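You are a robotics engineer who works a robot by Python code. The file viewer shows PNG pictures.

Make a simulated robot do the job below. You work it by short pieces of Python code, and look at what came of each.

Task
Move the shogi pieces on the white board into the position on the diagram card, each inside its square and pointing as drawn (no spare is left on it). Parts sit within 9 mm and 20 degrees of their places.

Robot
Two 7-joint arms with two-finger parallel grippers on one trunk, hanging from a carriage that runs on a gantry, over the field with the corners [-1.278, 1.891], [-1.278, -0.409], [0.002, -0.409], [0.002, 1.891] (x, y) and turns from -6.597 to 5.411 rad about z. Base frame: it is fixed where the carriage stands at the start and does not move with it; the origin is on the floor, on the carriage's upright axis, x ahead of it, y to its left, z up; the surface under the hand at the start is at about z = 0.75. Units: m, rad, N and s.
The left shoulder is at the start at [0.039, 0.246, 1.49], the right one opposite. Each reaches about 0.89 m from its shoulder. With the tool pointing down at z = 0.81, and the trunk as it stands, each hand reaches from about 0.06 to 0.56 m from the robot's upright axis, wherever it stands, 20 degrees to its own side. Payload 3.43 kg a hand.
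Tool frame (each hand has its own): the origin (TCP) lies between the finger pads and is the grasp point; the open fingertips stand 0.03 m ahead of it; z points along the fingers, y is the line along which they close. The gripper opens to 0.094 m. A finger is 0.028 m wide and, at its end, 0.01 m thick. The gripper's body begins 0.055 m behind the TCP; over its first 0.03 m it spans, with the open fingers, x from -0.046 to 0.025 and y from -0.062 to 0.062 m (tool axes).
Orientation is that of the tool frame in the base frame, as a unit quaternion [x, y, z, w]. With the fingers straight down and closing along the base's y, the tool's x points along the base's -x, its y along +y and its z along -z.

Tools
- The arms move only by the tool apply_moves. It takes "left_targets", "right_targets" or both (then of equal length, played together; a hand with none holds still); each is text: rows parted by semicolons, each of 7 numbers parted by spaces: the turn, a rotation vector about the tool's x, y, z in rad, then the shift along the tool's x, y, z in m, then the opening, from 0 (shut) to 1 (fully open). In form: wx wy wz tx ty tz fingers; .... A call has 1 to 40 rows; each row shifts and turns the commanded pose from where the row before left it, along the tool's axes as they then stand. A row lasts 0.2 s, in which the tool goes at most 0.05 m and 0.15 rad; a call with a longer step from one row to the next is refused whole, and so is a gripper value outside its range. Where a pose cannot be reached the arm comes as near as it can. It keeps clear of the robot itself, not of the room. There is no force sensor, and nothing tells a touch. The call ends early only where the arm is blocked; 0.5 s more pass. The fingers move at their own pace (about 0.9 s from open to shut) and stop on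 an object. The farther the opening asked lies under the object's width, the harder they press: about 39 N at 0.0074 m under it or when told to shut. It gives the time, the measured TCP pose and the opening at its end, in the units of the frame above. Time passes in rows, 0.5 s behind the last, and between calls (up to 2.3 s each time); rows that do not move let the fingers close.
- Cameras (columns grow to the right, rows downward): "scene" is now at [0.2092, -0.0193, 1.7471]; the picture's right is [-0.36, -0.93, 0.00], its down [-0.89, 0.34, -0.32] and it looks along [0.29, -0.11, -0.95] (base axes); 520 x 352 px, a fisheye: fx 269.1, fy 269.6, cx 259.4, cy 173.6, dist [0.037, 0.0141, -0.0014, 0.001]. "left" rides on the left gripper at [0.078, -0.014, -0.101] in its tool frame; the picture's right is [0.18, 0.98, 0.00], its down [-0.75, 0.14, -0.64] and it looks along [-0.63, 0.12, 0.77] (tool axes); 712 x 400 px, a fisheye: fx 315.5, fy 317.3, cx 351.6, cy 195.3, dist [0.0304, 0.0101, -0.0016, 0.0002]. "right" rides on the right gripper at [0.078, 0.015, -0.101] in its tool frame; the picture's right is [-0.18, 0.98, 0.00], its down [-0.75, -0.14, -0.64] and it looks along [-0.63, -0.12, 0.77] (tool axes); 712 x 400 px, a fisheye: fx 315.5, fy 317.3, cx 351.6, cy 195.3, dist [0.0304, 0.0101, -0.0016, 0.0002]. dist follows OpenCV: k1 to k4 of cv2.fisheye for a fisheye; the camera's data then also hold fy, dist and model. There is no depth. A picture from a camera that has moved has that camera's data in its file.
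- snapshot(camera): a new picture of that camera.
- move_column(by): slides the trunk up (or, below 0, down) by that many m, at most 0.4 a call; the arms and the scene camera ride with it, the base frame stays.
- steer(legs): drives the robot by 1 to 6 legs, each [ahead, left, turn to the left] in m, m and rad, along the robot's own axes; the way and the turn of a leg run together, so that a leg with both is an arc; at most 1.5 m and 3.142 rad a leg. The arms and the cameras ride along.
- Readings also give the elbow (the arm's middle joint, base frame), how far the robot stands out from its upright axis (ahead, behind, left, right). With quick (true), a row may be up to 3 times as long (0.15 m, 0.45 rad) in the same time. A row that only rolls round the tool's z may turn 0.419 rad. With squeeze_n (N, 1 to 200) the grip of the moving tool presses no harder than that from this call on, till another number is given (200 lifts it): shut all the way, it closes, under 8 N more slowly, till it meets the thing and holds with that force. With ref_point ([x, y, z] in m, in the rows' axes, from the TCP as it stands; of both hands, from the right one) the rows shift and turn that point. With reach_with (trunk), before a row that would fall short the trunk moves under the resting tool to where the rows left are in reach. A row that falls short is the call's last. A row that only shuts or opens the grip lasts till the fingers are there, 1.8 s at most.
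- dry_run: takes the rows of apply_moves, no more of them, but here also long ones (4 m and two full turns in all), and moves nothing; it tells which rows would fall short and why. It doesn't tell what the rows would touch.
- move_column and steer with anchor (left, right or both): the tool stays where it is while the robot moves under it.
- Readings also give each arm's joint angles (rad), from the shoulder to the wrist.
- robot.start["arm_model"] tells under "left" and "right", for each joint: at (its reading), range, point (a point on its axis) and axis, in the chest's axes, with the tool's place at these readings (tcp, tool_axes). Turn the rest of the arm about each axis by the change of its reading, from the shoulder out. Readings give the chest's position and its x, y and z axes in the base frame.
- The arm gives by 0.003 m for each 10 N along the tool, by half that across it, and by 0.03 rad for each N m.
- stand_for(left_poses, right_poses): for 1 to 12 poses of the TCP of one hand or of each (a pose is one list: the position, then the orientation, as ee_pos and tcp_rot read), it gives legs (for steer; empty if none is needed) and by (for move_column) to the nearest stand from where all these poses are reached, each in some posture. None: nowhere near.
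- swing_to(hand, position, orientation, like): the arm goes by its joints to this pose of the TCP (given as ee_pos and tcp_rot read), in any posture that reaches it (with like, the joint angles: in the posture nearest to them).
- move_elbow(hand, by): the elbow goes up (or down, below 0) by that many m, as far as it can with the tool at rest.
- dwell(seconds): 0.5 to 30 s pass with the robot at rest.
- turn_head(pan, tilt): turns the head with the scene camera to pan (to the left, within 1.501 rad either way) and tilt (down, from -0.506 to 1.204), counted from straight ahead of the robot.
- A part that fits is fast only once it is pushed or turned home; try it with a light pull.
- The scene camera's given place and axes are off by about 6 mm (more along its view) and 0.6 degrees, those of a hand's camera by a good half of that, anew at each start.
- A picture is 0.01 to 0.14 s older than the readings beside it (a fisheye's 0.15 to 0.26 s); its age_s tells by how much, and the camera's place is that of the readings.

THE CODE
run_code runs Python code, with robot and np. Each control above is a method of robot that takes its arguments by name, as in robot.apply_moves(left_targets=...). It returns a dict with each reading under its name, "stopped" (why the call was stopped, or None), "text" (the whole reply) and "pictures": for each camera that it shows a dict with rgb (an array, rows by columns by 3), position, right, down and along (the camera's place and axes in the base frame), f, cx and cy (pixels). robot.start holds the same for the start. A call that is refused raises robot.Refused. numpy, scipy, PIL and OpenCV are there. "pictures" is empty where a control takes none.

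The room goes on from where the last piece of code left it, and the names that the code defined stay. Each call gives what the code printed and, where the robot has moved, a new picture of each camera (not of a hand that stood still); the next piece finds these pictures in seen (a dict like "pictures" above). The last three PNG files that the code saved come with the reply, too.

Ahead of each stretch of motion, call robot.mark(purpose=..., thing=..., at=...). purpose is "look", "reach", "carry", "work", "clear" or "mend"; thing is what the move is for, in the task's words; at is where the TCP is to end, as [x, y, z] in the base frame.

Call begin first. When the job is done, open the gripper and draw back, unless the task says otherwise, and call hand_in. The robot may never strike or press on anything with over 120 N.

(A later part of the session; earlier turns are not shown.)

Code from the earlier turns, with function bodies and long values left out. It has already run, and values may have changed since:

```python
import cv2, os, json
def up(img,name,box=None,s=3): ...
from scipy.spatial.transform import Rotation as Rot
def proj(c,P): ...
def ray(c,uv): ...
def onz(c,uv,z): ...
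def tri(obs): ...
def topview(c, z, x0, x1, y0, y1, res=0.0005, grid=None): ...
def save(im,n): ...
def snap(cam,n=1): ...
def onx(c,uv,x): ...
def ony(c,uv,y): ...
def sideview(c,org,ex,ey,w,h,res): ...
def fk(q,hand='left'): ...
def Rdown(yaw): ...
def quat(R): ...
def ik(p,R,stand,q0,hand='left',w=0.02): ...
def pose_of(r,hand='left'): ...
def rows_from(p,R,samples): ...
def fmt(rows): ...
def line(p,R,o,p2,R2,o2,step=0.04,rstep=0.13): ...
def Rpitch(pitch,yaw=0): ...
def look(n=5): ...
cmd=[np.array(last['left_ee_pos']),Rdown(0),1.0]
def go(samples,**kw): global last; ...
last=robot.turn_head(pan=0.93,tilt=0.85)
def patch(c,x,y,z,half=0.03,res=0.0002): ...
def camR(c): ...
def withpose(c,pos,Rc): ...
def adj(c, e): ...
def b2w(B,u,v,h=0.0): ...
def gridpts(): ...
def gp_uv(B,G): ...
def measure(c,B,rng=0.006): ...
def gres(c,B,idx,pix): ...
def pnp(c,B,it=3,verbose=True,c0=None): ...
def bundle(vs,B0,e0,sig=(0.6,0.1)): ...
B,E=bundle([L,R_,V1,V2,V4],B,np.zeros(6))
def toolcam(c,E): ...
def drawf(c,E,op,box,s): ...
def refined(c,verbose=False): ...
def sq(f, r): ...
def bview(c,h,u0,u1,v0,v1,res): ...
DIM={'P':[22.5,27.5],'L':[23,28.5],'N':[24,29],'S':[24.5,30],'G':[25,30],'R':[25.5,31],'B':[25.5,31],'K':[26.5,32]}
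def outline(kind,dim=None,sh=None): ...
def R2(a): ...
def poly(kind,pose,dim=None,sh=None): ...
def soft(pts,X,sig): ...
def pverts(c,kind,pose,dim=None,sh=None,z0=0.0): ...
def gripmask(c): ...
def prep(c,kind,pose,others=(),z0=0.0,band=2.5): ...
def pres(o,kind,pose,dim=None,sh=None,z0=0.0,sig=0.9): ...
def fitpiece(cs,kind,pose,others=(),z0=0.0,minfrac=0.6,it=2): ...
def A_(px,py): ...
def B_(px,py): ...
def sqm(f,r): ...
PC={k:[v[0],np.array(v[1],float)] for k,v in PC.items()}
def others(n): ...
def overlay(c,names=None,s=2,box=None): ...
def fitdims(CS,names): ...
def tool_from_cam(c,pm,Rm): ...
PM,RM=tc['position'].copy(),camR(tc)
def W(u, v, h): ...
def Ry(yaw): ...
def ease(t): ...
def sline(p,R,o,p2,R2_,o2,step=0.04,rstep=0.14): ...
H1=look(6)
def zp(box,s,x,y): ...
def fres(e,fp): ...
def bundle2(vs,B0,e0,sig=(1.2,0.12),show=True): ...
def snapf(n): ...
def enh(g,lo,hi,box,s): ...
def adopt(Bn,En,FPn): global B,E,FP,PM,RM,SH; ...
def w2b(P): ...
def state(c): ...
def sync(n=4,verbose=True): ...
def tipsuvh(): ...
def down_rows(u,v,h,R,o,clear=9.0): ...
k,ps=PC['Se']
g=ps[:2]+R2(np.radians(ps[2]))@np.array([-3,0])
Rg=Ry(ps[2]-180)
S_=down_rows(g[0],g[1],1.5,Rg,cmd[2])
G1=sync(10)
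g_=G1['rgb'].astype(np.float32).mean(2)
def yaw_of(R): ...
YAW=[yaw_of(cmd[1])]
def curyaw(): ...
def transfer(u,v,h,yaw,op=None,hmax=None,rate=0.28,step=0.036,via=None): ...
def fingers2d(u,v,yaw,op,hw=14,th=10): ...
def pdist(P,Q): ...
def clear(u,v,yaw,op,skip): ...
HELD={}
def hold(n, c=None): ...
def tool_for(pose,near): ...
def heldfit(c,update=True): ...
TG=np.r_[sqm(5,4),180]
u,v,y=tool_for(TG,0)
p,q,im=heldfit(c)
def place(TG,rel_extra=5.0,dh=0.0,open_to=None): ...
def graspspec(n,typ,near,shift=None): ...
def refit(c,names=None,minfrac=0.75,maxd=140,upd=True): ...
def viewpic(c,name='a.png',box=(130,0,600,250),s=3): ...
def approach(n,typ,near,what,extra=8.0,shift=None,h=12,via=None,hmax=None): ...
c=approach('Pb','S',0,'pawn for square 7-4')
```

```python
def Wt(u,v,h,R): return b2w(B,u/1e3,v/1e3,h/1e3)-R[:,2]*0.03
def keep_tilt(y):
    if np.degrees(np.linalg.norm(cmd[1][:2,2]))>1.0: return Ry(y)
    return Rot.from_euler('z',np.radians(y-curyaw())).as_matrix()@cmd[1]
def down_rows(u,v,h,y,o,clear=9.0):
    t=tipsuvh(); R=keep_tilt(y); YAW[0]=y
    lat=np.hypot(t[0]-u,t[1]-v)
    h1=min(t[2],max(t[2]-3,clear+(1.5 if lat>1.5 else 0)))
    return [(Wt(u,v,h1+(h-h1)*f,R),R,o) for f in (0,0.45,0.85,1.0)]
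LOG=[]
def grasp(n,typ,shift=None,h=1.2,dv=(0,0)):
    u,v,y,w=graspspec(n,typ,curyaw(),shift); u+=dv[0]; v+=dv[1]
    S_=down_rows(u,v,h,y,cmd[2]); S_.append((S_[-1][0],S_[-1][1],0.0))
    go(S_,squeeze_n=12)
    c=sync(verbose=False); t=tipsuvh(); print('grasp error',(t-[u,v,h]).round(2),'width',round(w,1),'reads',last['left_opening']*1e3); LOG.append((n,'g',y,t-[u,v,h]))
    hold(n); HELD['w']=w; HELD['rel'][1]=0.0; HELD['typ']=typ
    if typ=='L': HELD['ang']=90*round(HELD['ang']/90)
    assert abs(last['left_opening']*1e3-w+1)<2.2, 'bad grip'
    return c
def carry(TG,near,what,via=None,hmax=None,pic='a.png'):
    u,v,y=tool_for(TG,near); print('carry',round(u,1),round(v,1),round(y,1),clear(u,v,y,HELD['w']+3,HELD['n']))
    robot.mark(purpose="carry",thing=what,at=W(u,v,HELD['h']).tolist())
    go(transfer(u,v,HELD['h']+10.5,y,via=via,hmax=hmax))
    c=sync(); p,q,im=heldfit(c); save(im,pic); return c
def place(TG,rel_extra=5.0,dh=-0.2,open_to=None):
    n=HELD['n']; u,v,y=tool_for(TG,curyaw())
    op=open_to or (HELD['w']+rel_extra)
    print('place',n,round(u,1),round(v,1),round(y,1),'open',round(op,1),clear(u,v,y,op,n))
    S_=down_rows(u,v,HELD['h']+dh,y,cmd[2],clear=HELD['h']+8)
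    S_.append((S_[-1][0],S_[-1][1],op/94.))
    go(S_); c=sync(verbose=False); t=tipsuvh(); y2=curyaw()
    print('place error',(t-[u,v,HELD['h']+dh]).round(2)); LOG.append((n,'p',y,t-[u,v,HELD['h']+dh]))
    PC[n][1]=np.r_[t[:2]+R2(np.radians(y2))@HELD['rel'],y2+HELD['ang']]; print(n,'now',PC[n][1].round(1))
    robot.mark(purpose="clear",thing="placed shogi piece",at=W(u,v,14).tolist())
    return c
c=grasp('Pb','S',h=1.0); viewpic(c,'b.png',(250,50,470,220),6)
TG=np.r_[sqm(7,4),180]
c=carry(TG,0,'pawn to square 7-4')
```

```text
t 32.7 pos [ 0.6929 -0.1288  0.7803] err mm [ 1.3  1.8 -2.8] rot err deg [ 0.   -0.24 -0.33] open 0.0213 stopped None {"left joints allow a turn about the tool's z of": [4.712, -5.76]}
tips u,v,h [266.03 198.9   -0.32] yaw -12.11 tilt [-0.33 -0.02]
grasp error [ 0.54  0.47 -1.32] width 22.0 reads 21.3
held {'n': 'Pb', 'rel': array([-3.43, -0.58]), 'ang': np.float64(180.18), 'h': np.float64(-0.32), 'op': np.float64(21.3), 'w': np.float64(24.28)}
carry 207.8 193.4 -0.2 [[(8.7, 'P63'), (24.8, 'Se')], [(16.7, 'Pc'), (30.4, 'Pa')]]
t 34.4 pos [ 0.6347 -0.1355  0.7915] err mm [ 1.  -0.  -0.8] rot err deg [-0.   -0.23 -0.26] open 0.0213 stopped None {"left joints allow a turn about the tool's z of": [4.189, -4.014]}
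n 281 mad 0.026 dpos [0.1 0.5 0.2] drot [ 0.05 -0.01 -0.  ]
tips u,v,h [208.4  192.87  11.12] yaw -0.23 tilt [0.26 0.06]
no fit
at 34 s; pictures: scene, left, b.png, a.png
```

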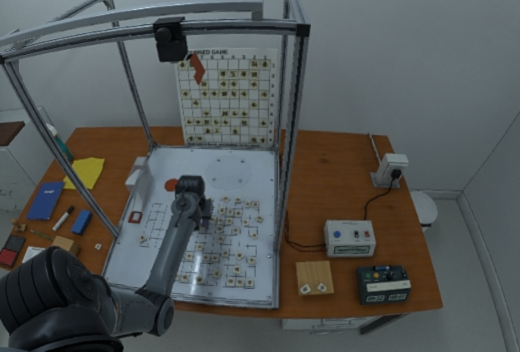

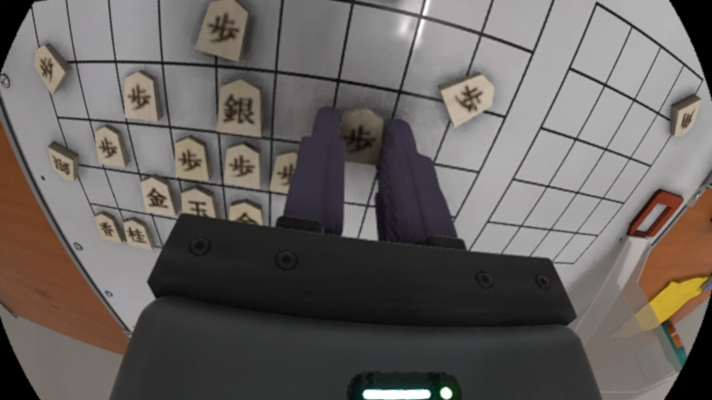

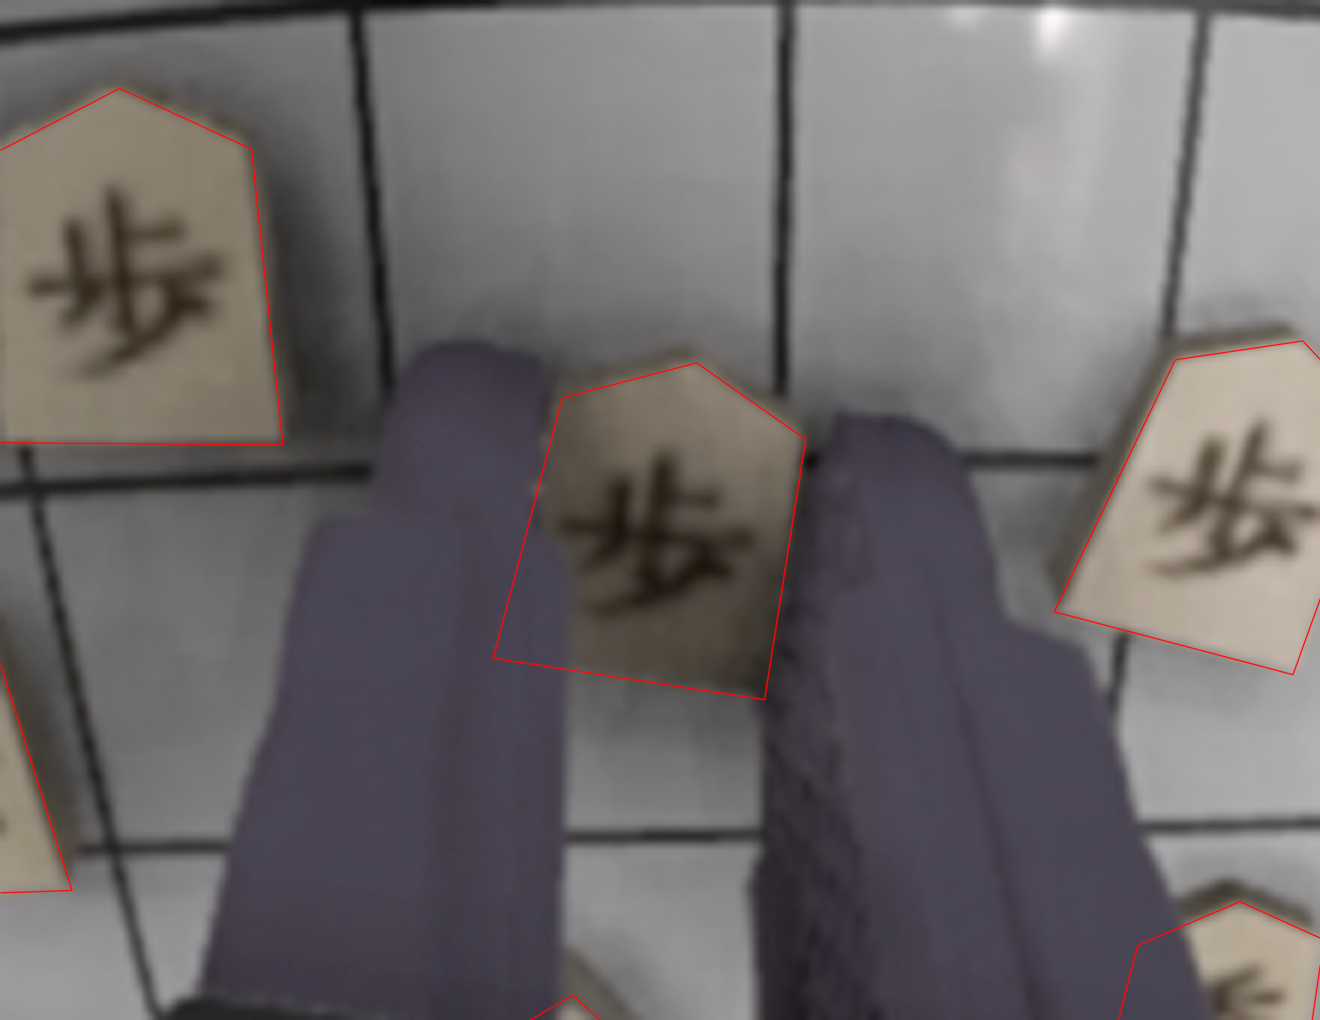

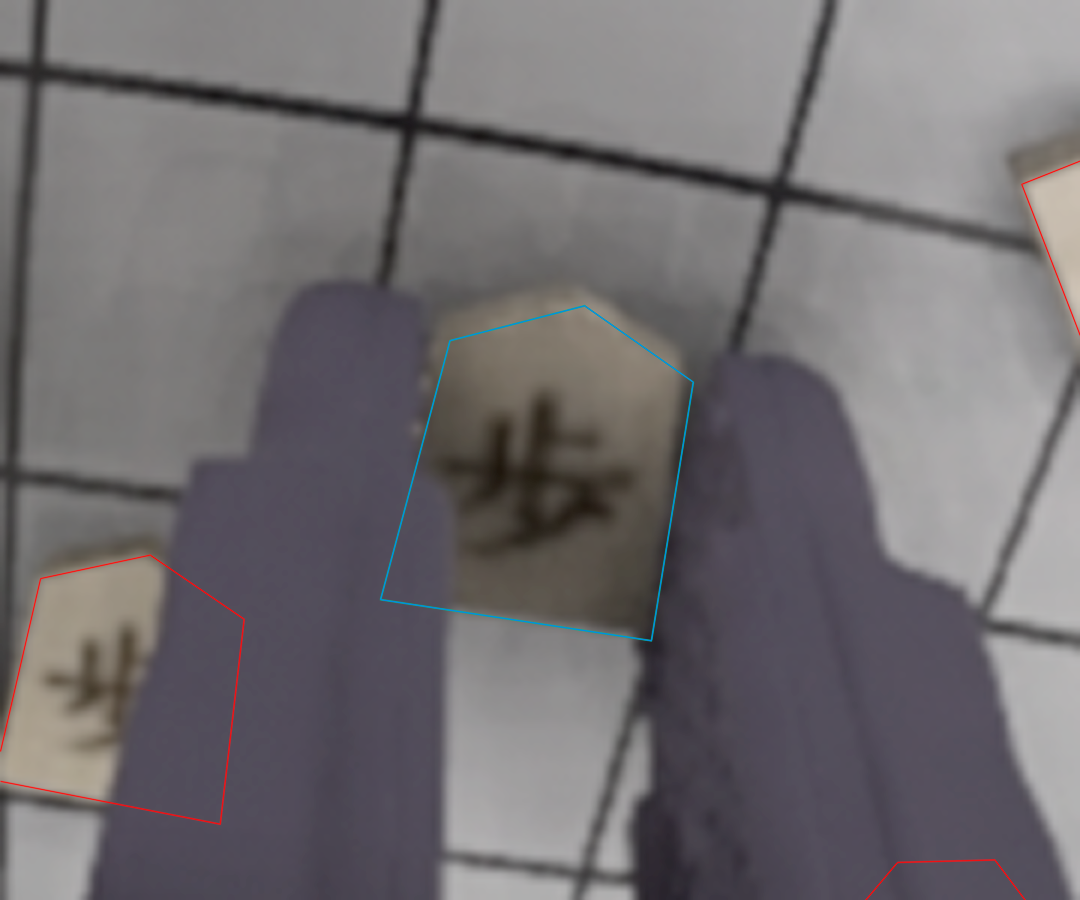

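```python
PM=PM+np.array([0,0.0004,0]); cmd[0],cmd[1]=state(c)
c=place(TG,6)
c=approach('Pc','S',-45,'pawn for square 8-5')
c=grasp('Pc','S',h=1.0)
TG=np.r_[sqm(8,5),180]
c=carry(TG,0,'pawn to square 8-5',pic='b.png')
c=place(TG,6)
c=approach('Pa','S',0,'pawn for square 9-4'); viewpic(c,'c.png')
```

```text
tips u,v,h [208.4  192.47  11.12] yaw -0.23 tilt [0.26 0.06]
place Pb 207.8 193.4 -0.2 open 28.0 [[(7.9, 'P63'), (23.3, 'Se')], [(15.5, 'Pc'), (30.1, 'Pa')]]
t 35.8 pos [ 0.6348 -0.1328  0.7803] err mm [ 1.3  2.7 -1.3] rot err deg [-0.17  0.15 -0.37] open 0.0284 stopped None {"left joints allow a turn about the tool's z of": [4.189, -4.014]}
tips u,v,h [207.42 194.18  -0.43] yaw -0.36 tilt [ 0.15 -0.01]
place error [-0.35  0.76  0.09]
Pb now [204.  194.2 179.8]
approach Pc 180.6 239.8 -51.3 open 30.0 [[(23.5, 'Pb'), (31.1, 'P76')], [(34.2, 'Pb'), (38.5, 'Pa')]]
Traceback (most recent call last):
  File "code26", line 4, in <module>
    c=approach('Pc','S',-45,'pawn for square 8-5')
  File "code24", line 31, in approach
    go(transfer(u,v,h,y,op,via=via,hmax=hmax))
    ~~^^^^^^^^^^^^^^^^^^^^^^^^^^^^^^^^^^^^^^^^
  File "code9", line 13, in go
    last=robot.apply_moves(left_targets=fmt(rows),**kw)
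Refused: row 4 steps farther than a row can; nothing moved
at 36 s; pictures: scene, left
```

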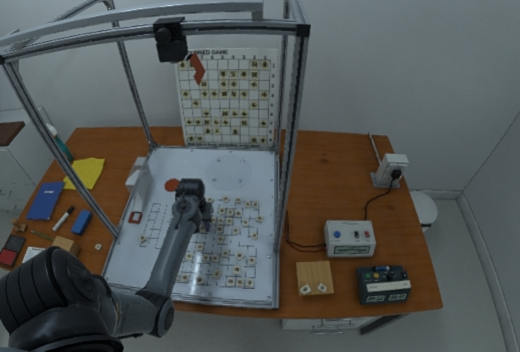

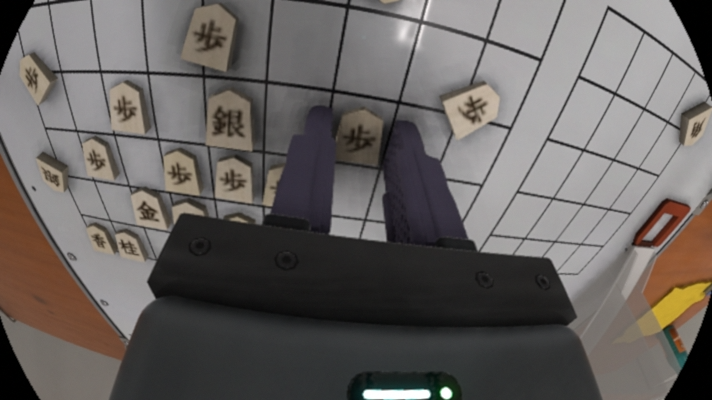

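```python
def profile(need):
    # need: total motion in units of the largest row
    n=4
    while True:
        w=np.array([min(1,0.3+0.35*min(k,n-1-k)) for k in range(n)])
        if w.max()/w.sum()*need<=1: return np.cumsum(w)/w.sum()
        n+=1
def transfer(u,v,h,yaw,op=None,hmax=None,rate=0.146,step=0.038,via=None):
    t=tipsuvh(); y0=curyaw(); o0=cmd[2]; o1=o0 if op is None else op/94.; S_=[]
    if t[2]<9:
        S_+=[(W(t[0],t[1],t[2]+4),Ry(y0),o0),(W(t[0],t[1],t[2]+12.5),Ry(y0),o0)]; hs=t[2]+12.5
    else: S_+=[(W(t[0],t[1],t[2]+2),Ry(y0),o0)]; hs=t[2]+2
    a=t[:2]; b=np.array([u,v]); m=(a+b)/2 if via is None else np.array(via,float)
    d=2*max(np.linalg.norm(m-a),np.linalg.norm(b-m))
    hmax=hmax or max(hs,h)+min(22,6+0.12*d)
    ss=profile(max(d/1e3/step,np.radians(abs(yaw-y0))/rate)); n=len(ss)
    if abs(o1-o0)*94<3.2: o1=o0
    for k,s in enumerate(ss,1):
        f=k/n; q=(1-s)**2*a+2*s*(1-s)*m+s*s*b
        hh=hs+(h-hs)*f+(hmax-(hs+h)/2)*np.sin(np.pi*f)**0.8 if k<n else h
        S_.append((W(q[0],q[1],hh),Ry(y0+(yaw-y0)*s),o1))
    YAW[0]=yaw
    return S_
YAW[0]=0
c=approach('Pc','S',-45,'pawn for square 8-5',extra=9.5)
c=grasp('Pc','S',h=0.8)
TG=np.r_[sqm(8,5),180]
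c=carry(TG,0,'pawn to square 8-5',pic='b.png')
c=place(TG,6)
c=approach('Pa','S',0,'pawn for square 9-4',extra=9.5); viewpic(c,'c.png')
```

```text
approach Pc 180.6 239.8 -51.3 open 31.5 [[(23.5, 'Pb'), (30.4, 'P76')], [(34.6, 'Pb'), (37.9, 'Pa')]]
t 38.4 pos [ 0.6065 -0.0893  0.7897] err mm [-0.1 -0.2 -4.4] rot err deg [0.   0.   0.08] open 0.0311 stopped None {"left joints allow a turn about the tool's z of": [2.967, -4.887]}
n 262 mad 0.039 dpos [-0.3 -1.3  3.1] drot [-0.    0.11  0.91]
tips u,v,h [181.37 238.67  12.1 ] yaw -50.21 tilt [-0.02 -0.1 ]
Pc d(-0.8,0.7,3.2) e0.41 f0.44
P57 d(-0.0,-0.1,-0.3) e0.53 f0.97
t 40.7 pos [ 0.6055 -0.0865  0.7792] err mm [-1.1  2.5 -3.7] rot err deg [ 0.2  -0.07 -1.05] open 0.0213 stopped None {"left joints allow a turn about the tool's z of": [3.142, -4.887]}
tips u,v,h [178.82 240.31  -0.44] yaw -52.18 tilt [-0.02 -0.05]
grasp error [-1.81  0.53 -1.24] width 22.0 reads 21.3
Traceback (most recent call last):
  File "code27", line 27, in <module>
    c=grasp('Pc','S',h=0.8)
  File "code25", line 17, in grasp
    hold(n); HELD['w']=w; HELD['rel'][1]=0.0; HELD['typ']=typ
    ~~~~^^^
  File "code23", line 43, in hold
    HELD.update(n=n,rel=rel,ang=p[2]-y,h=t[2],op=last['left_opening']*1e3); print('held',{k:np.round(v,2) if k!='n' else v for k,v in HELD.items()})
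                                                                                            ~~~~~~~~^^^^^
numpy._core._exceptions._UFuncNoLoopError: ufunc 'multiply' did not contain a loop with signature matching types (dtype('<U1'), dtype('float64')) -> None
at 41 s; pictures: scene, left, a.png
```

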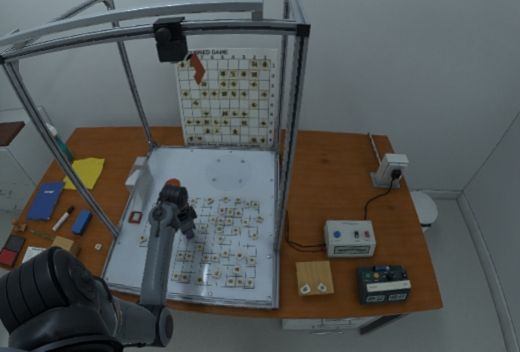

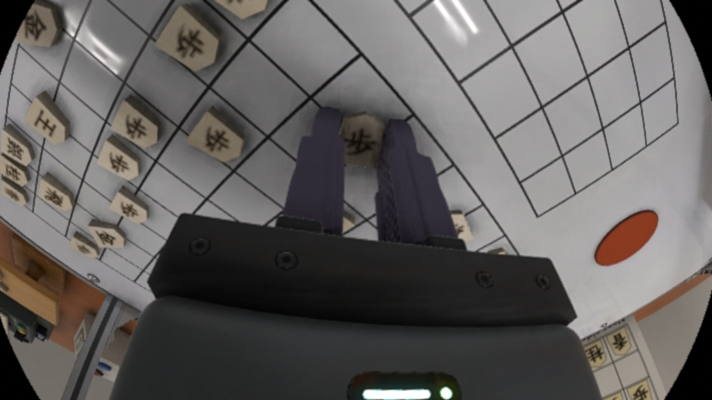

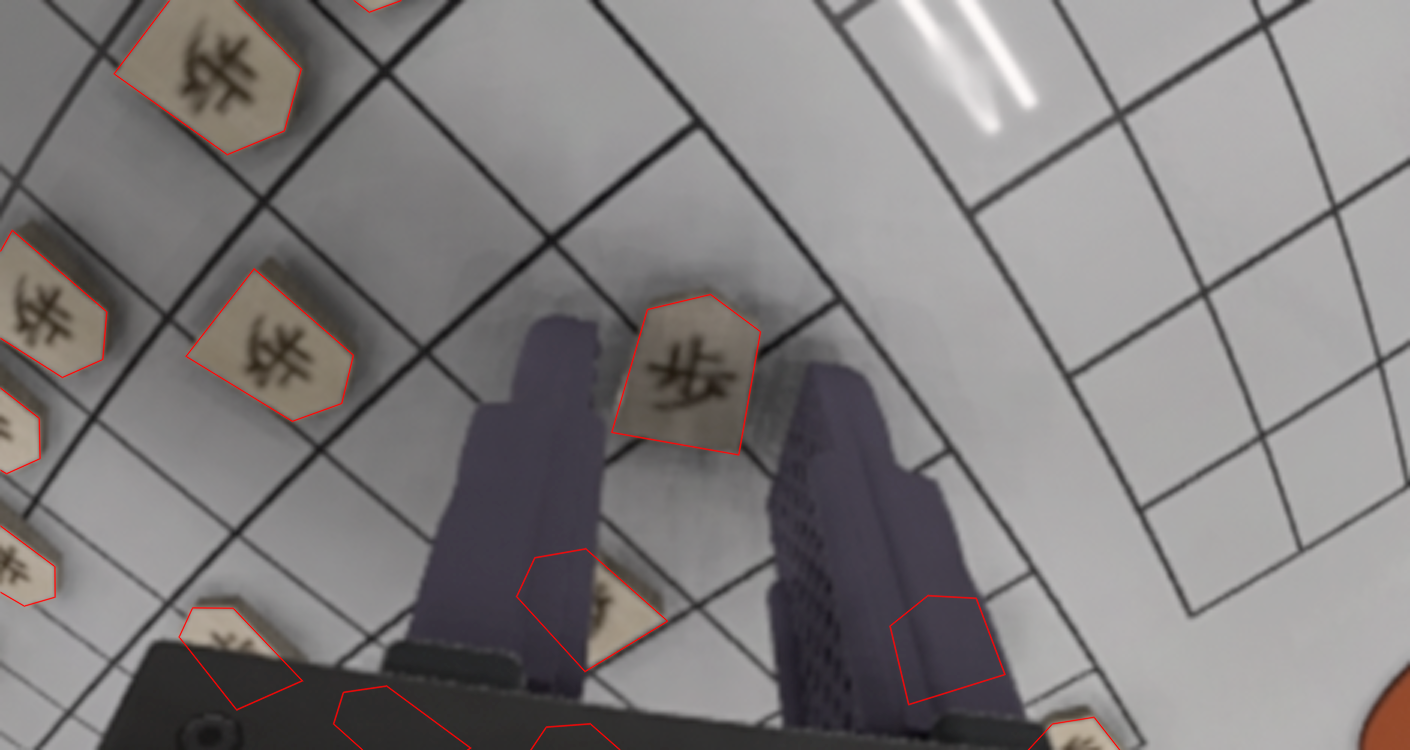

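```python
def hold(n):
    t=tipsuvh(); y=curyaw(); k,p=PC[n]
    rel=R2(-np.radians(y))@(p[:2]-t[:2])
    HELD.update(n=n,rel=rel,ang=p[2]-y,h=t[2],op=last['left_opening']*1e3); print('held',n,rel.round(2),round(p[2]-y,1),'h',round(t[2],2))
hold('Pc'); HELD['w']=DIM['P'][0]; HELD['rel'][1]=0; HELD['typ']='S'
TG=np.r_[sqm(8,5),180]
u,v,y=tool_for(TG,0)
robot.mark(purpose="carry",thing="pawn to square 8-5",at=W(u,v,0).tolist())
go(transfer(u,v,HELD['h']+10.5,y)); print('aim',u,v,HELD['h']+10.5,y)
for i in range(6):
    c=robot.snapshot(camera='left')['pictures']['left']; print(c['age_s'],c['position'],end=' '); refined(c); state(c)
```

```text
held Pc [-1.47  1.06] 180.9 h -0.44
t 43.3 pos [ 0.5958 -0.1025  0.7892] err mm [ 1.2  3.1 -3. ] rot err deg [ 0.11 -0.12 -0.1 ] open 0.0208 stopped None {"left joints allow a turn about the tool's z of": [3.84, -4.014]}
aim 168.6613201112261 223.1568852766274 10.05603970641793 -0.9015798552390208
0.17 [ 0.5178 -0.1174  0.8931] tips u,v,h [169.81 224.82  11.39] yaw -1.33 tilt [0.1  0.06]
0.17 [ 0.5178 -0.1174  0.8931] tips u,v,h [169.81 224.82  11.39] yaw -1.33 tilt [0.11 0.06]
0.17 [ 0.5178 -0.1174  0.8931] tips u,v,h [169.81 224.82  11.39] yaw -1.33 tilt [0.11 0.06]
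0.17 [ 0.5178 -0.1174  0.8931] tips u,v,h [169.81 224.82  11.39] yaw -1.33 tilt [0.11 0.06]
0.17 [ 0.5178 -0.1174  0.8931] tips u,v,h [169.81 224.82  11.39] yaw -1.33 tilt [0.11 0.06]
0.17 [ 0.5178 -0.1174  0.8931] tips u,v,h [169.81 224.82  11.39] yaw -1.33 tilt [0.11 0.06]
at 43 s; pictures: scene, left
```

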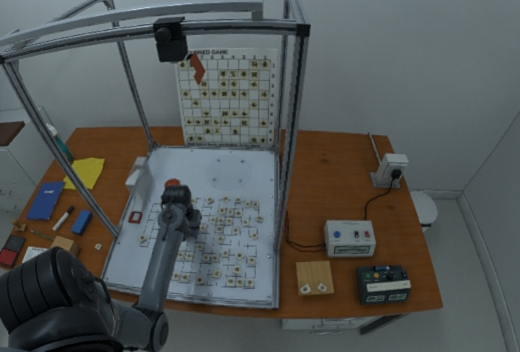

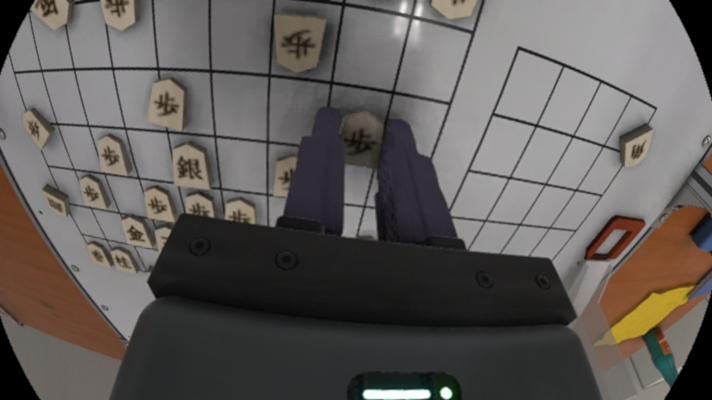

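```python
c2=dict(seen['left']); print(c2['age_s'],c2['position']); refined(c2,True); state(c2)
c3=robot.snapshot(camera='left')['pictures']['left']; print(c3['age_s'],c3['position']); refined(c3,True); state(c3)
print(np.abs(c3['rgb'].astype(int)-c['rgb']).mean(),np.abs(c3['rgb'].astype(int)-c2['rgb']).mean())
```

```text
0.17 [ 0.5178 -0.1174  0.8931]
n 254 mad 0.03 dpos [-0.6  1.7  0.3] drot [-0.02  0.08 -0.4 ]
tips u,v,h [169.81 224.82  11.39] yaw -1.33 tilt [0.11 0.06]
0.17 [ 0.5178 -0.1174  0.8931]
n 253 mad 0.03 dpos [-0.6  1.7  0.3] drot [-0.01  0.08 -0.4 ]
tips u,v,h [169.81 224.82  11.39] yaw -1.33 tilt [0.1  0.06]
2.1563366104868913 2.115743211610487
at 43 s; pictures: none, as the robot has not moved
```

```python
_tr=transfer
def transfer(*a,**k):
    S_=_tr(*a,**k); return S_+[S_[-1]]
def sync(n=2,verbose=True):
    c=look(n); c['op']=last['left_opening']; refined(c,verbose); p,R=state(c); cmd[0],cmd[1]=p,R; return c
def heldfit(c):
    t=tipsuvh(); y=curyaw(); n=HELD['n']; k=PC[n][0]
    p=np.r_[t[:2]+R2(np.radians(y))@HELD['rel'],y+HELD['ang']]; z0=t[2]-HELD['h']
    box=(270,60,450,210); s=5; im=overlay(c['ref'],[m for m in PC if m!=n],s,box)
    im=(np.clip((im/255.)**0.7,0,1)*255).astype(np.uint8)
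    tp,_=pverts(c['ref'],k,p,z0=z0); cv2.polylines(im,[(((tp-box[:2]+0.5)*s-0.5)*16).round().astype(np.int32)],True,(0,255,0),1,cv2.LINE_AA,4)
    return p,p,im
cmd[0]=(cmd[0]+state(c3)[0])/2
c=place(TG,6)
c=approach('Pa','S',0,'pawn for square 9-4',extra=9.5)
c=grasp('Pa','S',h=0.8)
TG=np.r_[sqm(9,4),180]
c=carry(TG,0,'pawn to square 9-4',pic='b.png')
c=place(TG,6)
c=approach('Bi','L',-50,'bishop for square 4-4',extra=8); viewpic(c,'c.png')
```

```text
tips u,v,h [169.81 224.82  11.39] yaw -1.33 tilt [0.1  0.06]
place Pc 168.7 223.2 -0.9 open 28.0 [[(9.7, 'Pb'), (12.1, 'P76')], [(34.3, 'Pb'), (37.0, 'P76')]]
t 44.7 pos [ 0.5951 -0.1027  0.7798] err mm [ 0.5  2.9 -1.7] rot err deg [-0.11  0.   -0.22] open 0.0281 stopped None {"left joints allow a turn about the tool's z of": [4.014, -4.014]}
tips u,v,h [169.1  223.93  -0.39] yaw -1.05 tilt [ 0.09 -0.  ]
place error [0.43 0.77 0.25]
Pc now [167.6 224.  179.8]
approach Pa 263.0 243.2 -16.0 open 31.5 [[(25.2, 'Pb'), (40.1, 'L91')], [(22.0, 'L91'), (65.0, 'Pb')]]
t 46.5 pos [ 0.6908 -0.0843  0.7887] err mm [ 1.8  1.5 -5.4] rot err deg [0.02 0.11 0.05] open 0.0314 stopped None {"left joints allow a turn about the tool's z of": [4.014, -4.538]}
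n 188 mad 0.023 dpos [ 0.2 -0.8  0.7] drot [-0.07  0.21  0.13]
tips u,v,h [263.19 243.04   9.21] yaw -15.83 tilt [-0.23 -0.04]
Pa d(-0.1,-0.0,-1.0) e0.61 f0.52
G52 d(-0.0,-0.4,0.0) e0.59 f0.93 | P53 d(-0.2,-0.0,-0.1) e0.47 f0.91 | Se d(-0.5,-1.5,-0.5) e0.65 f0.93
t 48.5 pos [ 0.6888 -0.0844  0.7832] err mm [-0.3  1.4  0.3] rot err deg [ 0.07 -0.01  0.05] open 0.0212 stopped None {"left joints allow a turn about the tool's z of": [4.014, -4.712]}
tips u,v,h [261.63 242.09   2.25] yaw -15.95 tilt [-0.09 -0.03]
grasp error [-1.32 -1.14  1.45] width 22.0 reads 21.2
held Pa [-2.04  1.47] 179.9 h 2.25
carry 206.4 252.9 0.1 [[(11.6, 'Pc'), (25.3, 'Pb')], [(30.5, 'Pc'), (60.3, 'Pb')]]
t 50.2 pos [ 0.6324 -0.0724  0.7935] err mm [-0.   3.6 -1.4] rot err deg [-0.   -0.11 -0.03] open 0.0212 stopped None {"left joints allow a turn about the tool's z of": [4.014, -4.014]}
n 245 mad 0.036 dpos [ 0.2  0.9 -0.5] drot [-0.03  0.04 -0.23]
tips u,v,h [206.73 253.16  13.17] yaw -0.12 tilt [-0.04 -0.05]
place Pa 206.4 252.9 0.1 open 28.0 [[(11.6, 'Pc'), (23.8, 'Pb')], [(32.0, 'Pc'), (61.8, 'Pb')]]
t 51.4 pos [ 0.6326 -0.0735  0.7804] err mm [ 0.1  2.4 -3.8] rot err deg [ 0.05 -0.15 -0.15] open 0.0281 stopped None {"left joints allow a turn about the tool's z of": [4.014, -4.189]}
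tips u,v,h [206.42 253.4    2.05] yaw -0.05 tilt [ 0.02 -0.05]
place error [0.03 0.46 0.  ]
Pa now [204.4 253.4 179.9]
approach Bi 142.7 409.8 -49.2 open 37.9 [[(119.3, 'P97'), (131.9, 'Pa')], [(150.7, 'Pa'), (153.2, 'P97')]]
t 54.4 pos [0.5701 0.0823 0.7916] err mm [ 1.   1.3 -2.5] rot err deg [0.   0.   0.14] open 0.0382 stopped None {"left joints allow a turn about the tool's z of": [2.618, -5.236]}
n 129 mad 0.022 dpos [ 1.2  0.2 -0.4] drot [-0.12  0.07 -0.04]
tips u,v,h [143.03 409.03  11.58] yaw -48.98 tilt [-0.   -0.13]
Bi d(0.3,-0.6,0.3) e0.42 f0.48
at 54 s; pictures: scene, left, b.png, a.png, c.png
```

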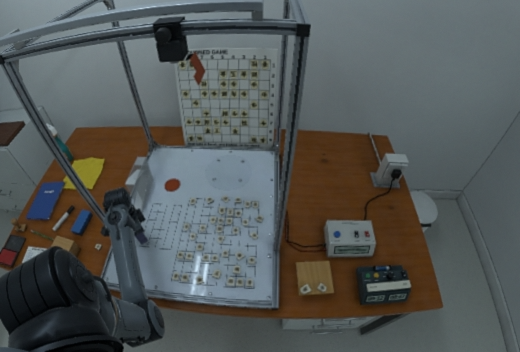

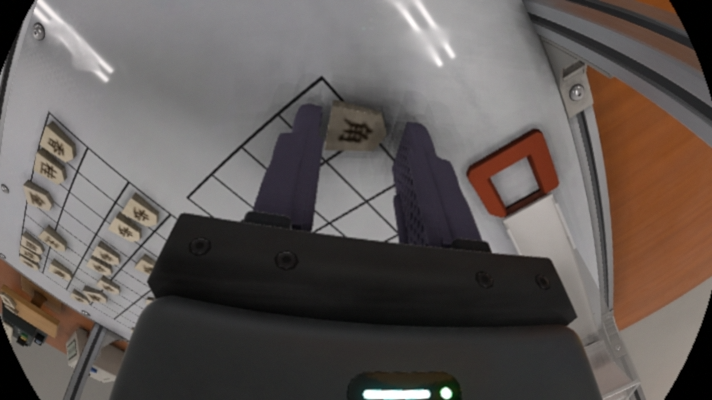

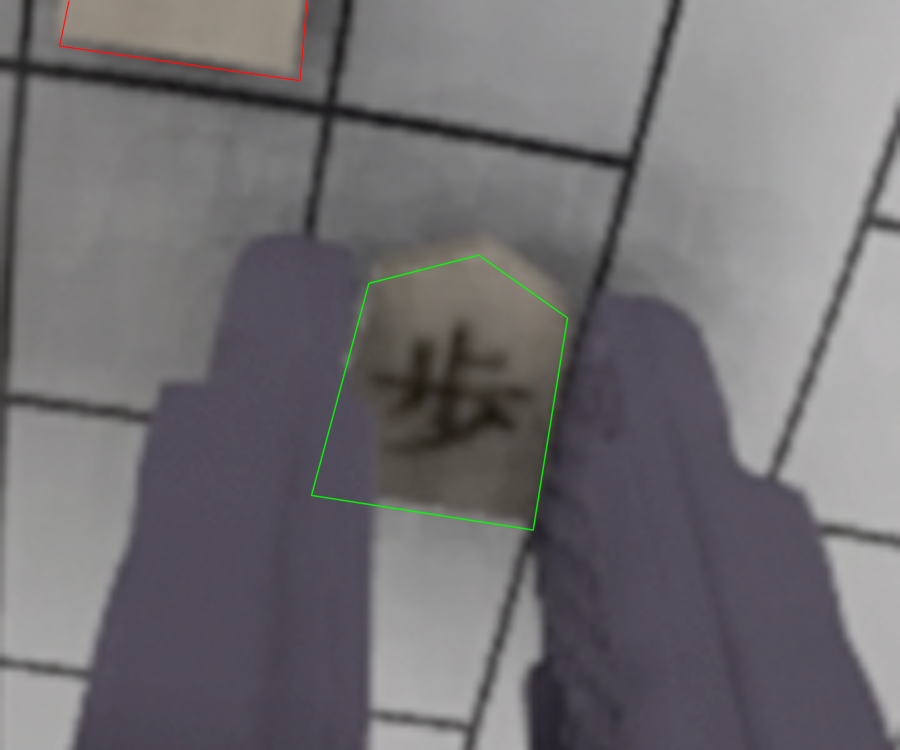

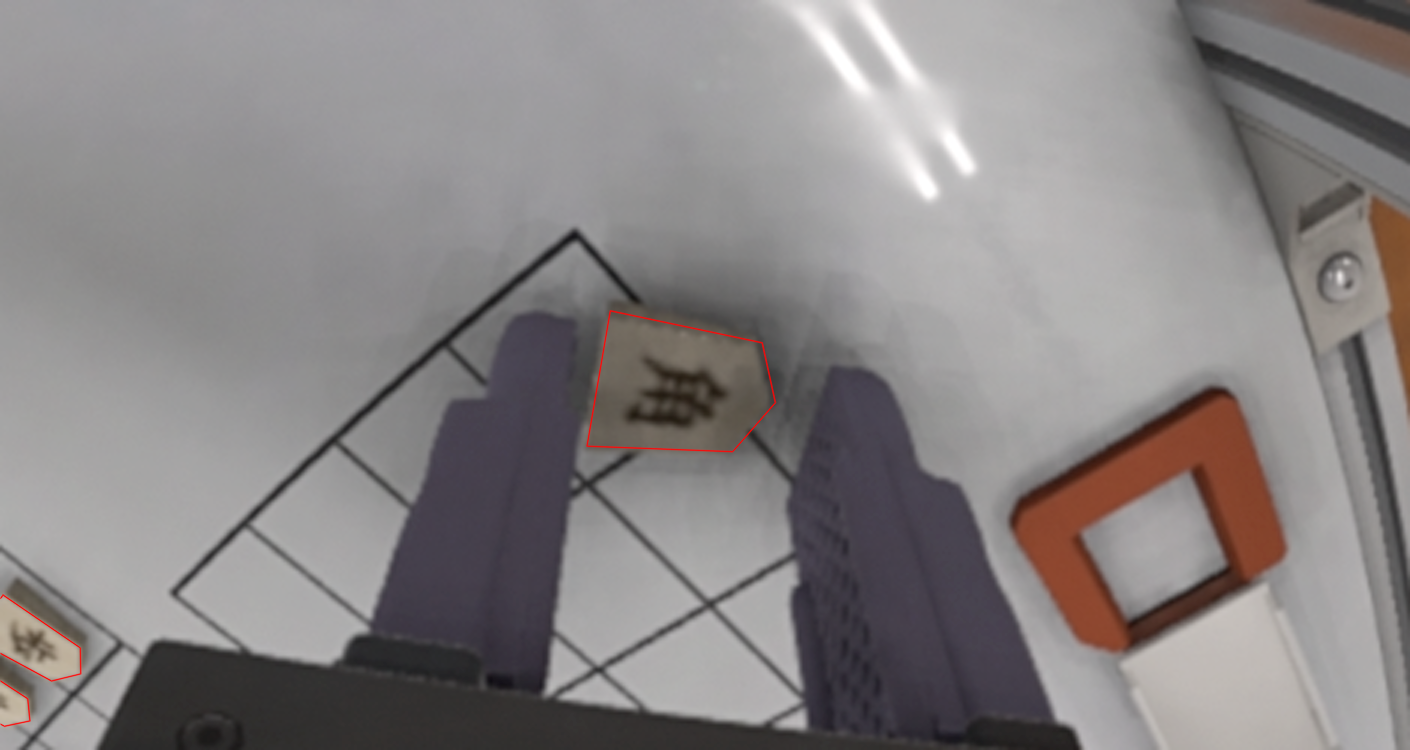

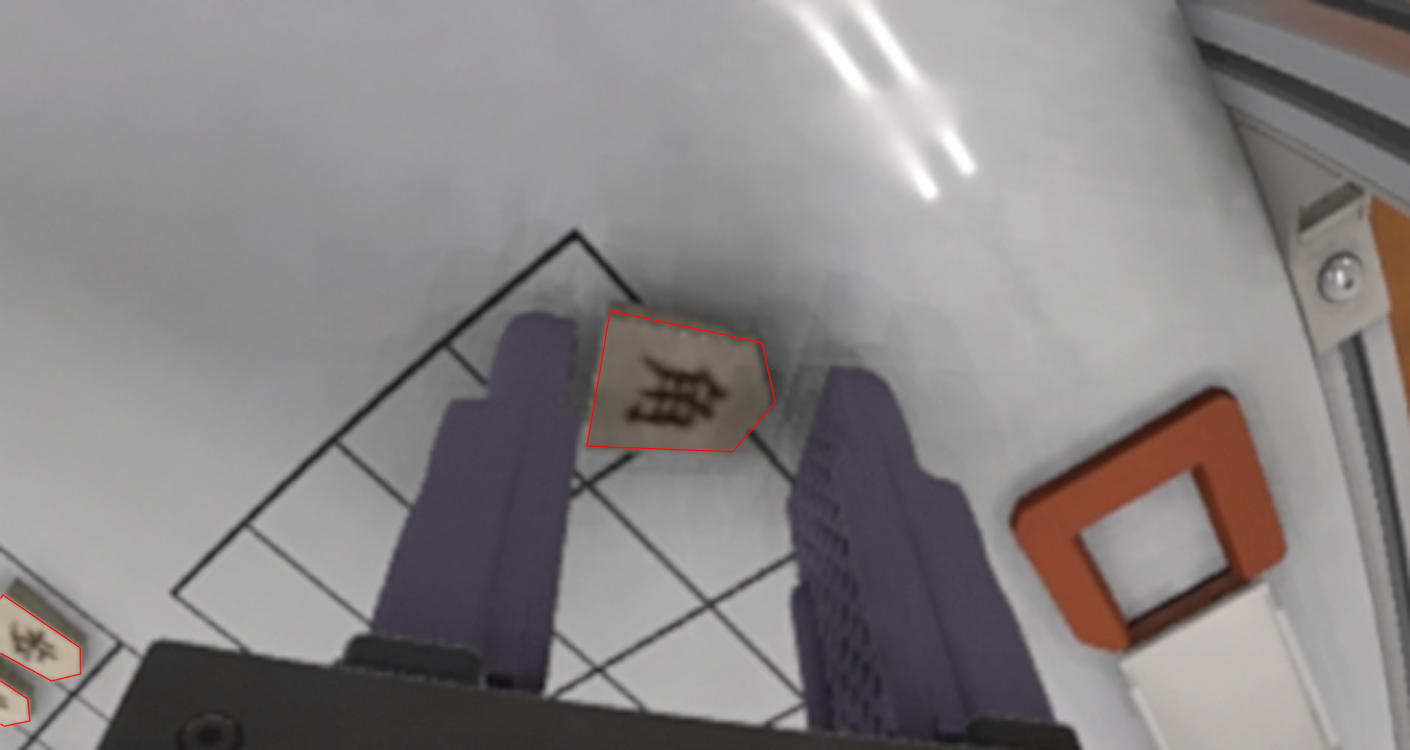

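```python
POSTS=[np.array([[133,-76],[153,-76],[153,-56],[133,-56]],float),np.array([[133,508],[153,508],[153,528],[133,528]],float)]
def handpolys(u,v,yaw):
    a=np.radians(yaw)
    body=np.array([[-25,-62],[46,-62],[46,62],[-25,62]],float); cam=np.array([[-110,-42],[-25,-42],[-25,15],[-110,15]],float)
    return [P@R2(a).T+[u,v] for P in (body,cam)]
def postclear(S_):
    m=1e9
    for p,R,o in S_:
        t=w2b(p); y=yaw_of(R)
        m=min(m,min(pdist(H,Q) for H in handpolys(t[0],t[1],y) for Q in POSTS))
    return m
_tr2=transfer
def transfer(*a,minclear=8,**k):
    y=YAW[0]; S_=_tr2(*a,**k); m=postclear(S_)
    if m<60: print('post clearance',round(m,1))
    if m<minclear: YAW[0]=y; raise RuntimeError('too near a post')
    return S_
print(postclear([tuple(cmd)]))
c=sync()
last=robot.dwell(seconds=0.5); print(last['t'],last['left_ee_pos'])
c=sync()
```

```text
42.343192062355286
n 126 mad 0.022 dpos [ 1.2  0.2 -0.4] drot [-0.12  0.07 -0.04]
tips u,v,h [143.03 409.03  11.58] yaw -48.98 tilt [-0.01 -0.14]
54.9 [0.57, 0.0824, 0.7917]
n 127 mad 0.021 dpos [ 1.8 -0.4 -0.1] drot [-0.07  0.06 -0.02]
tips u,v,h [143.63 408.62  11.99] yaw -48.9 tilt [ 0.   -0.04]
at 55 s; pictures: scene
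```

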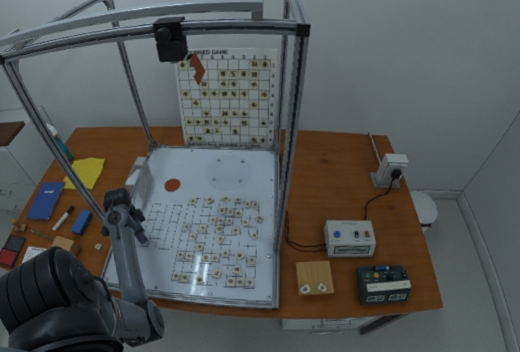

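```python
c=grasp('Bi','L',h=0.3); viewpic(c,'b.png',(250,50,470,220),5)
PC['Se'][1]+=np.array([-0.4,-1.2,0])
TG=np.r_[sqm(4,4)+[-3.2,0],180]
c=carry(TG,90,'bishop to square 4-4'); refit(c); viewpic(c,'c.png')
```

```text
t 57.0 pos [0.5674 0.0839 0.7824] err mm [-1.7  2.9 -0. ] rot err deg [ 0.15 -0.04 -0.33] open 0.0289 stopped None {"left joints allow a turn about the tool's z of": [2.618, -5.411]}
tips u,v,h [141.51 409.97   0.86] yaw -49.34 tilt [ 0.03 -0.05]
grasp error [-1.18  0.21  0.56] width 29.9 reads 28.9
held Bi [0.93 0.76] 90.2 h 0.86
carry 201.1 103.2 90.0 [[(-1.5, 'P43'), (2.9, 'P34')], [(-2.3, 'Pd'), (10.2, 'P34')]]
post clearance 41.9
t 59.2 pos [ 0.5879 -0.0131  0.8118] err mm [-38.9 212.6  18.3] rot err deg [  0.36   0.18 -95.13] open 0.0285 stopped None {'left hand out of reach, approached as far as the arm can': "row 9 (row 9: the arm would meet the robot's body; short by 0.011 m and 0.087 rad)", "left joints allow a turn about the tool's z of": [3.491, 0.0]}
n 244 mad 0.029 dpos [ 0.  -0.8  0.7] drot [0.06 0.07 0.01]
tips u,v,h [161.43 312.64  30.85] yaw -4.96 tilt [0.09 0.23]
Pa d(-0.5,0.4,-1.1) e0.45 f0.86 | Pb d(-0.4,-0.4,1.4) e0.55 f1.00 | Pc d(-0.7,-0.5,-1.1) e0.57 f0.88 | P76 d(0.0,0.0,-0.7) e0.49 f1.00 | Bi d(-1.2,2.6,11.2) e0.62 f1.00
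at 59 s; pictures: scene, left, b.png, a.png, c.png
```

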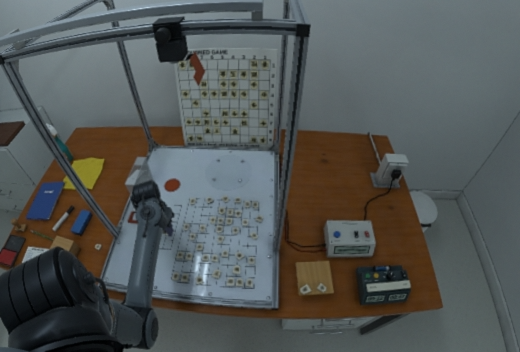

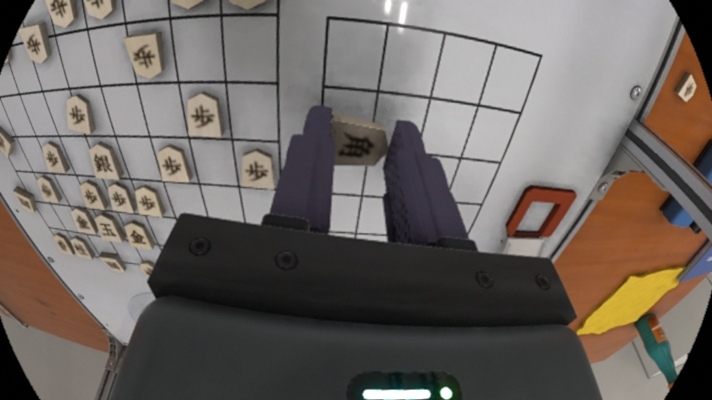

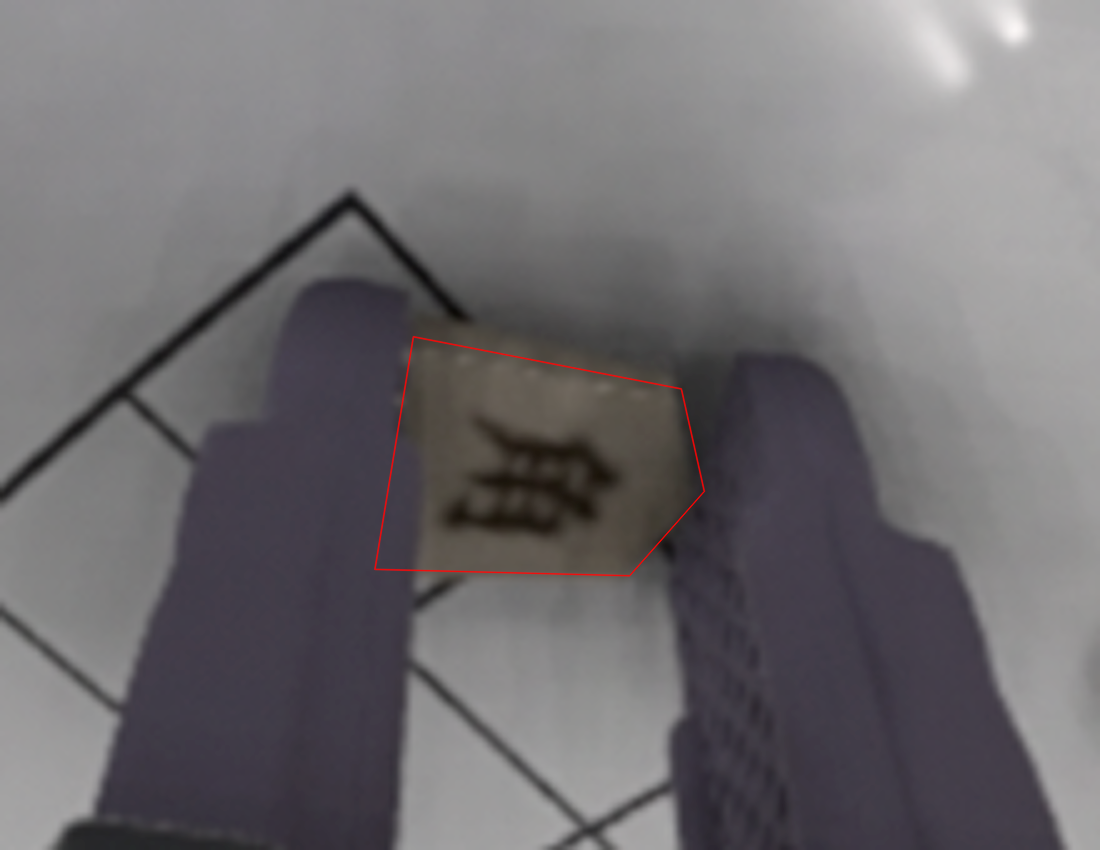

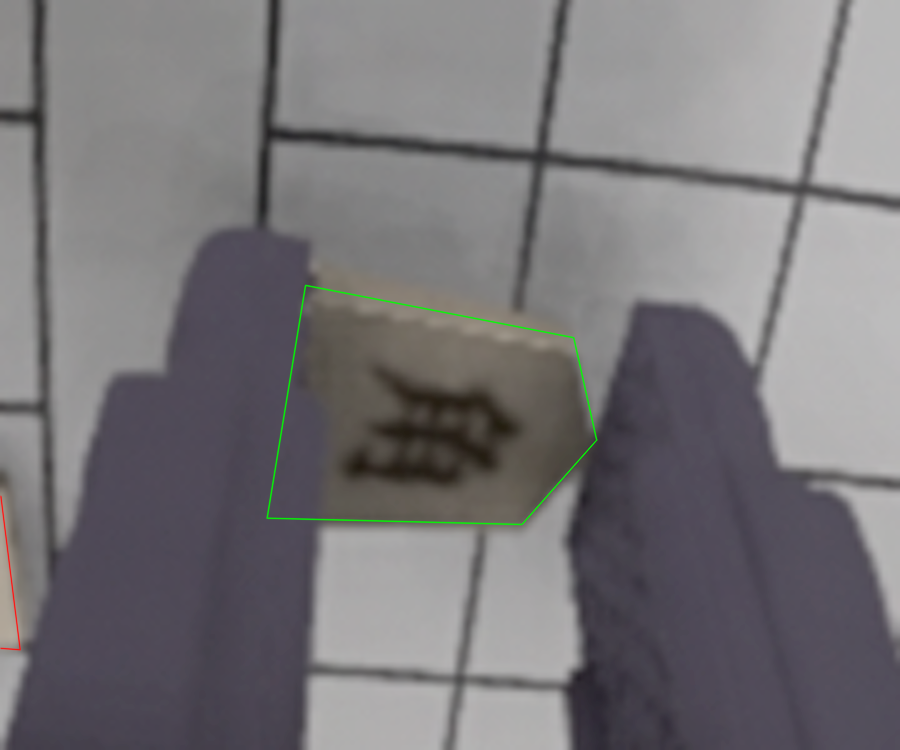

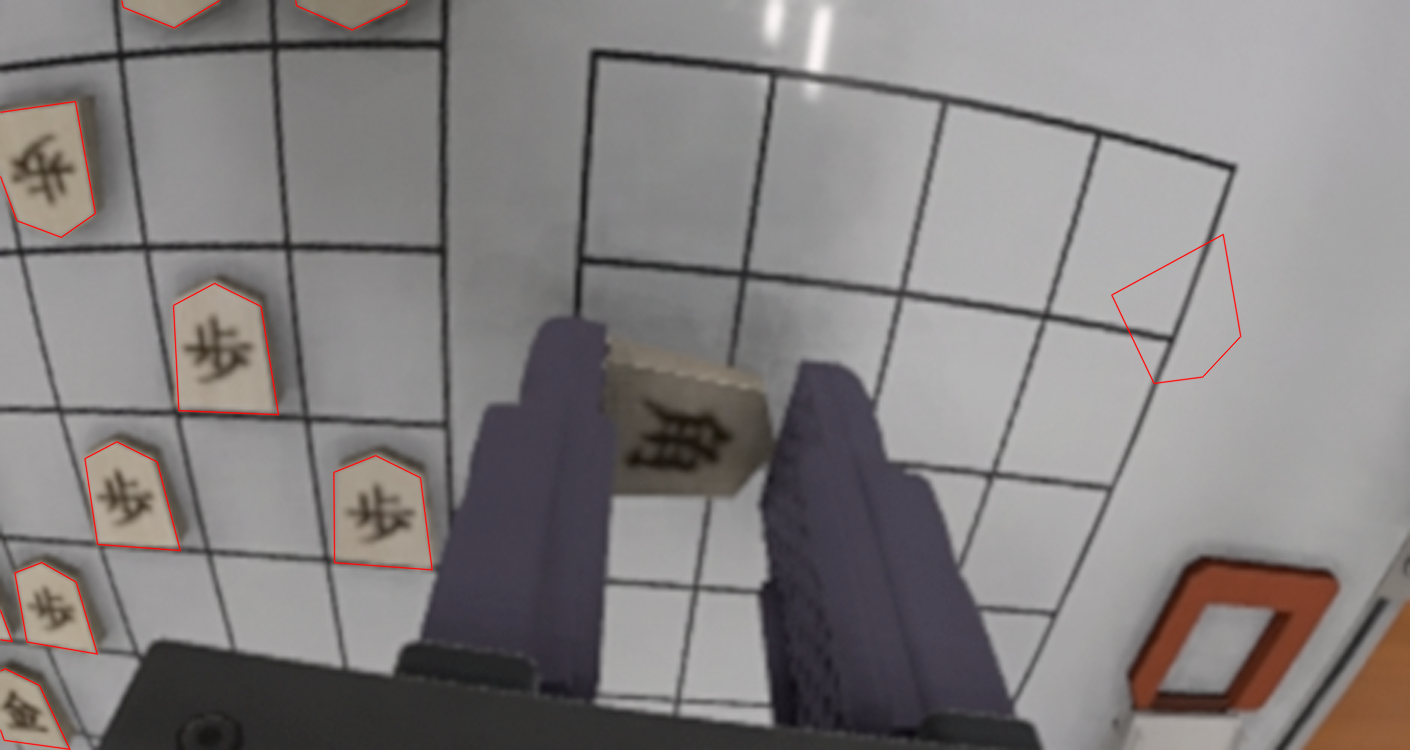

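```python
print(last['text'])
YAW[0]=-5
u,v,y=tool_for(TG,90)
S_=transfer(u,v,11,y); print(robot.dry_run(left_targets=fmt(rows_from(cmd[0],cmd[1],S_)))['text']); YAW[0]=-5
S_=transfer(u,v,11,-5); print(robot.dry_run(left_targets=fmt(rows_from(cmd[0],cmd[1],S_)))['text']); YAW[0]=-5
S_=transfer(u,v,11,-270,minclear=-99); print(len(S_),robot.dry_run(left_targets=fmt(rows_from(cmd[0],cmd[1],S_[:40])))['text']); YAW[0]=-5
```

```text
t: 59.2
left_ee_pos: [0.5879, -0.0131, 0.8118]
left_tcp_rot: [0.046, 0.999, 0.003, 0.001]
left_opening: 0.0285
left_joint angles: [-0.063, 0.047, 0.974, 1.759, 0.372, -1.775, -0.538]
left_elbow: [0.2344, -0.0718, 0.9604]
left hand out of reach, approached as far as the arm can: row 9 (row 9: the arm would meet the robot's body; short by 0.011 m and 0.087 rad)
right_ee_pos: [0.0004, -0.8407, 0.8203]
right_tcp_rot: [0.431, 0.902, -0.001, -0.001]
right_opening: 0.094
right_joint angles: [0.229, 0.052, 0.326, 1.515, -0.147, -1.749, -0.185]
right_elbow: [-0.1321, -0.5076, 0.9783]
left joints allow a turn about the tool's z of: [3.491, 0.0]
trunk travel left (down, up): [-0.453, 0.328]
robot x, y, heading: [-0.0082, -0.2253, -0.894]
stands out: [0.535, 0.094, 0.648, 0.442]
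chest position: [-0.0116, -0.2226, 1.2996]
chest axes: [[0.6289, -0.7775, -0.0002], [0.7775, 0.6289, 0.0], [0.0001, -0.0002, 1.0]]
head pan, tilt: [0.93, 0.848]
post clearance 49.2
left hand would fall short: row 2, 3, 4, 5, 6, 7, 8, 9, 10, 11, 12, 13 (row 2: the arm would meet the robot's body; short by 0.01 m and 0.035 rad; another posture of the arm reaches the last pose; with reach_with the robot looks for a place from which the rows are in reach)
left hand would fall short: row 2, 3, 4, 5, 6, 7 (row 2: the arm would meet the robot's body; short by 0.007 m and 0.0 rad; another posture of the arm reaches the last pose; with reach_with the robot looks for a place from which the rows are in reach)
post clearance 49.2
36 left hand would fall short: row 31, 32, 33, 34 (row 31: joint 5, 7 at its end (1 is at the shoulder); short by 0.002 m and 0.052 rad; another posture of the arm reaches the last pose; with reach_with the robot looks for a place from which the rows are in reach)
at 59 s; pictures: scene
```

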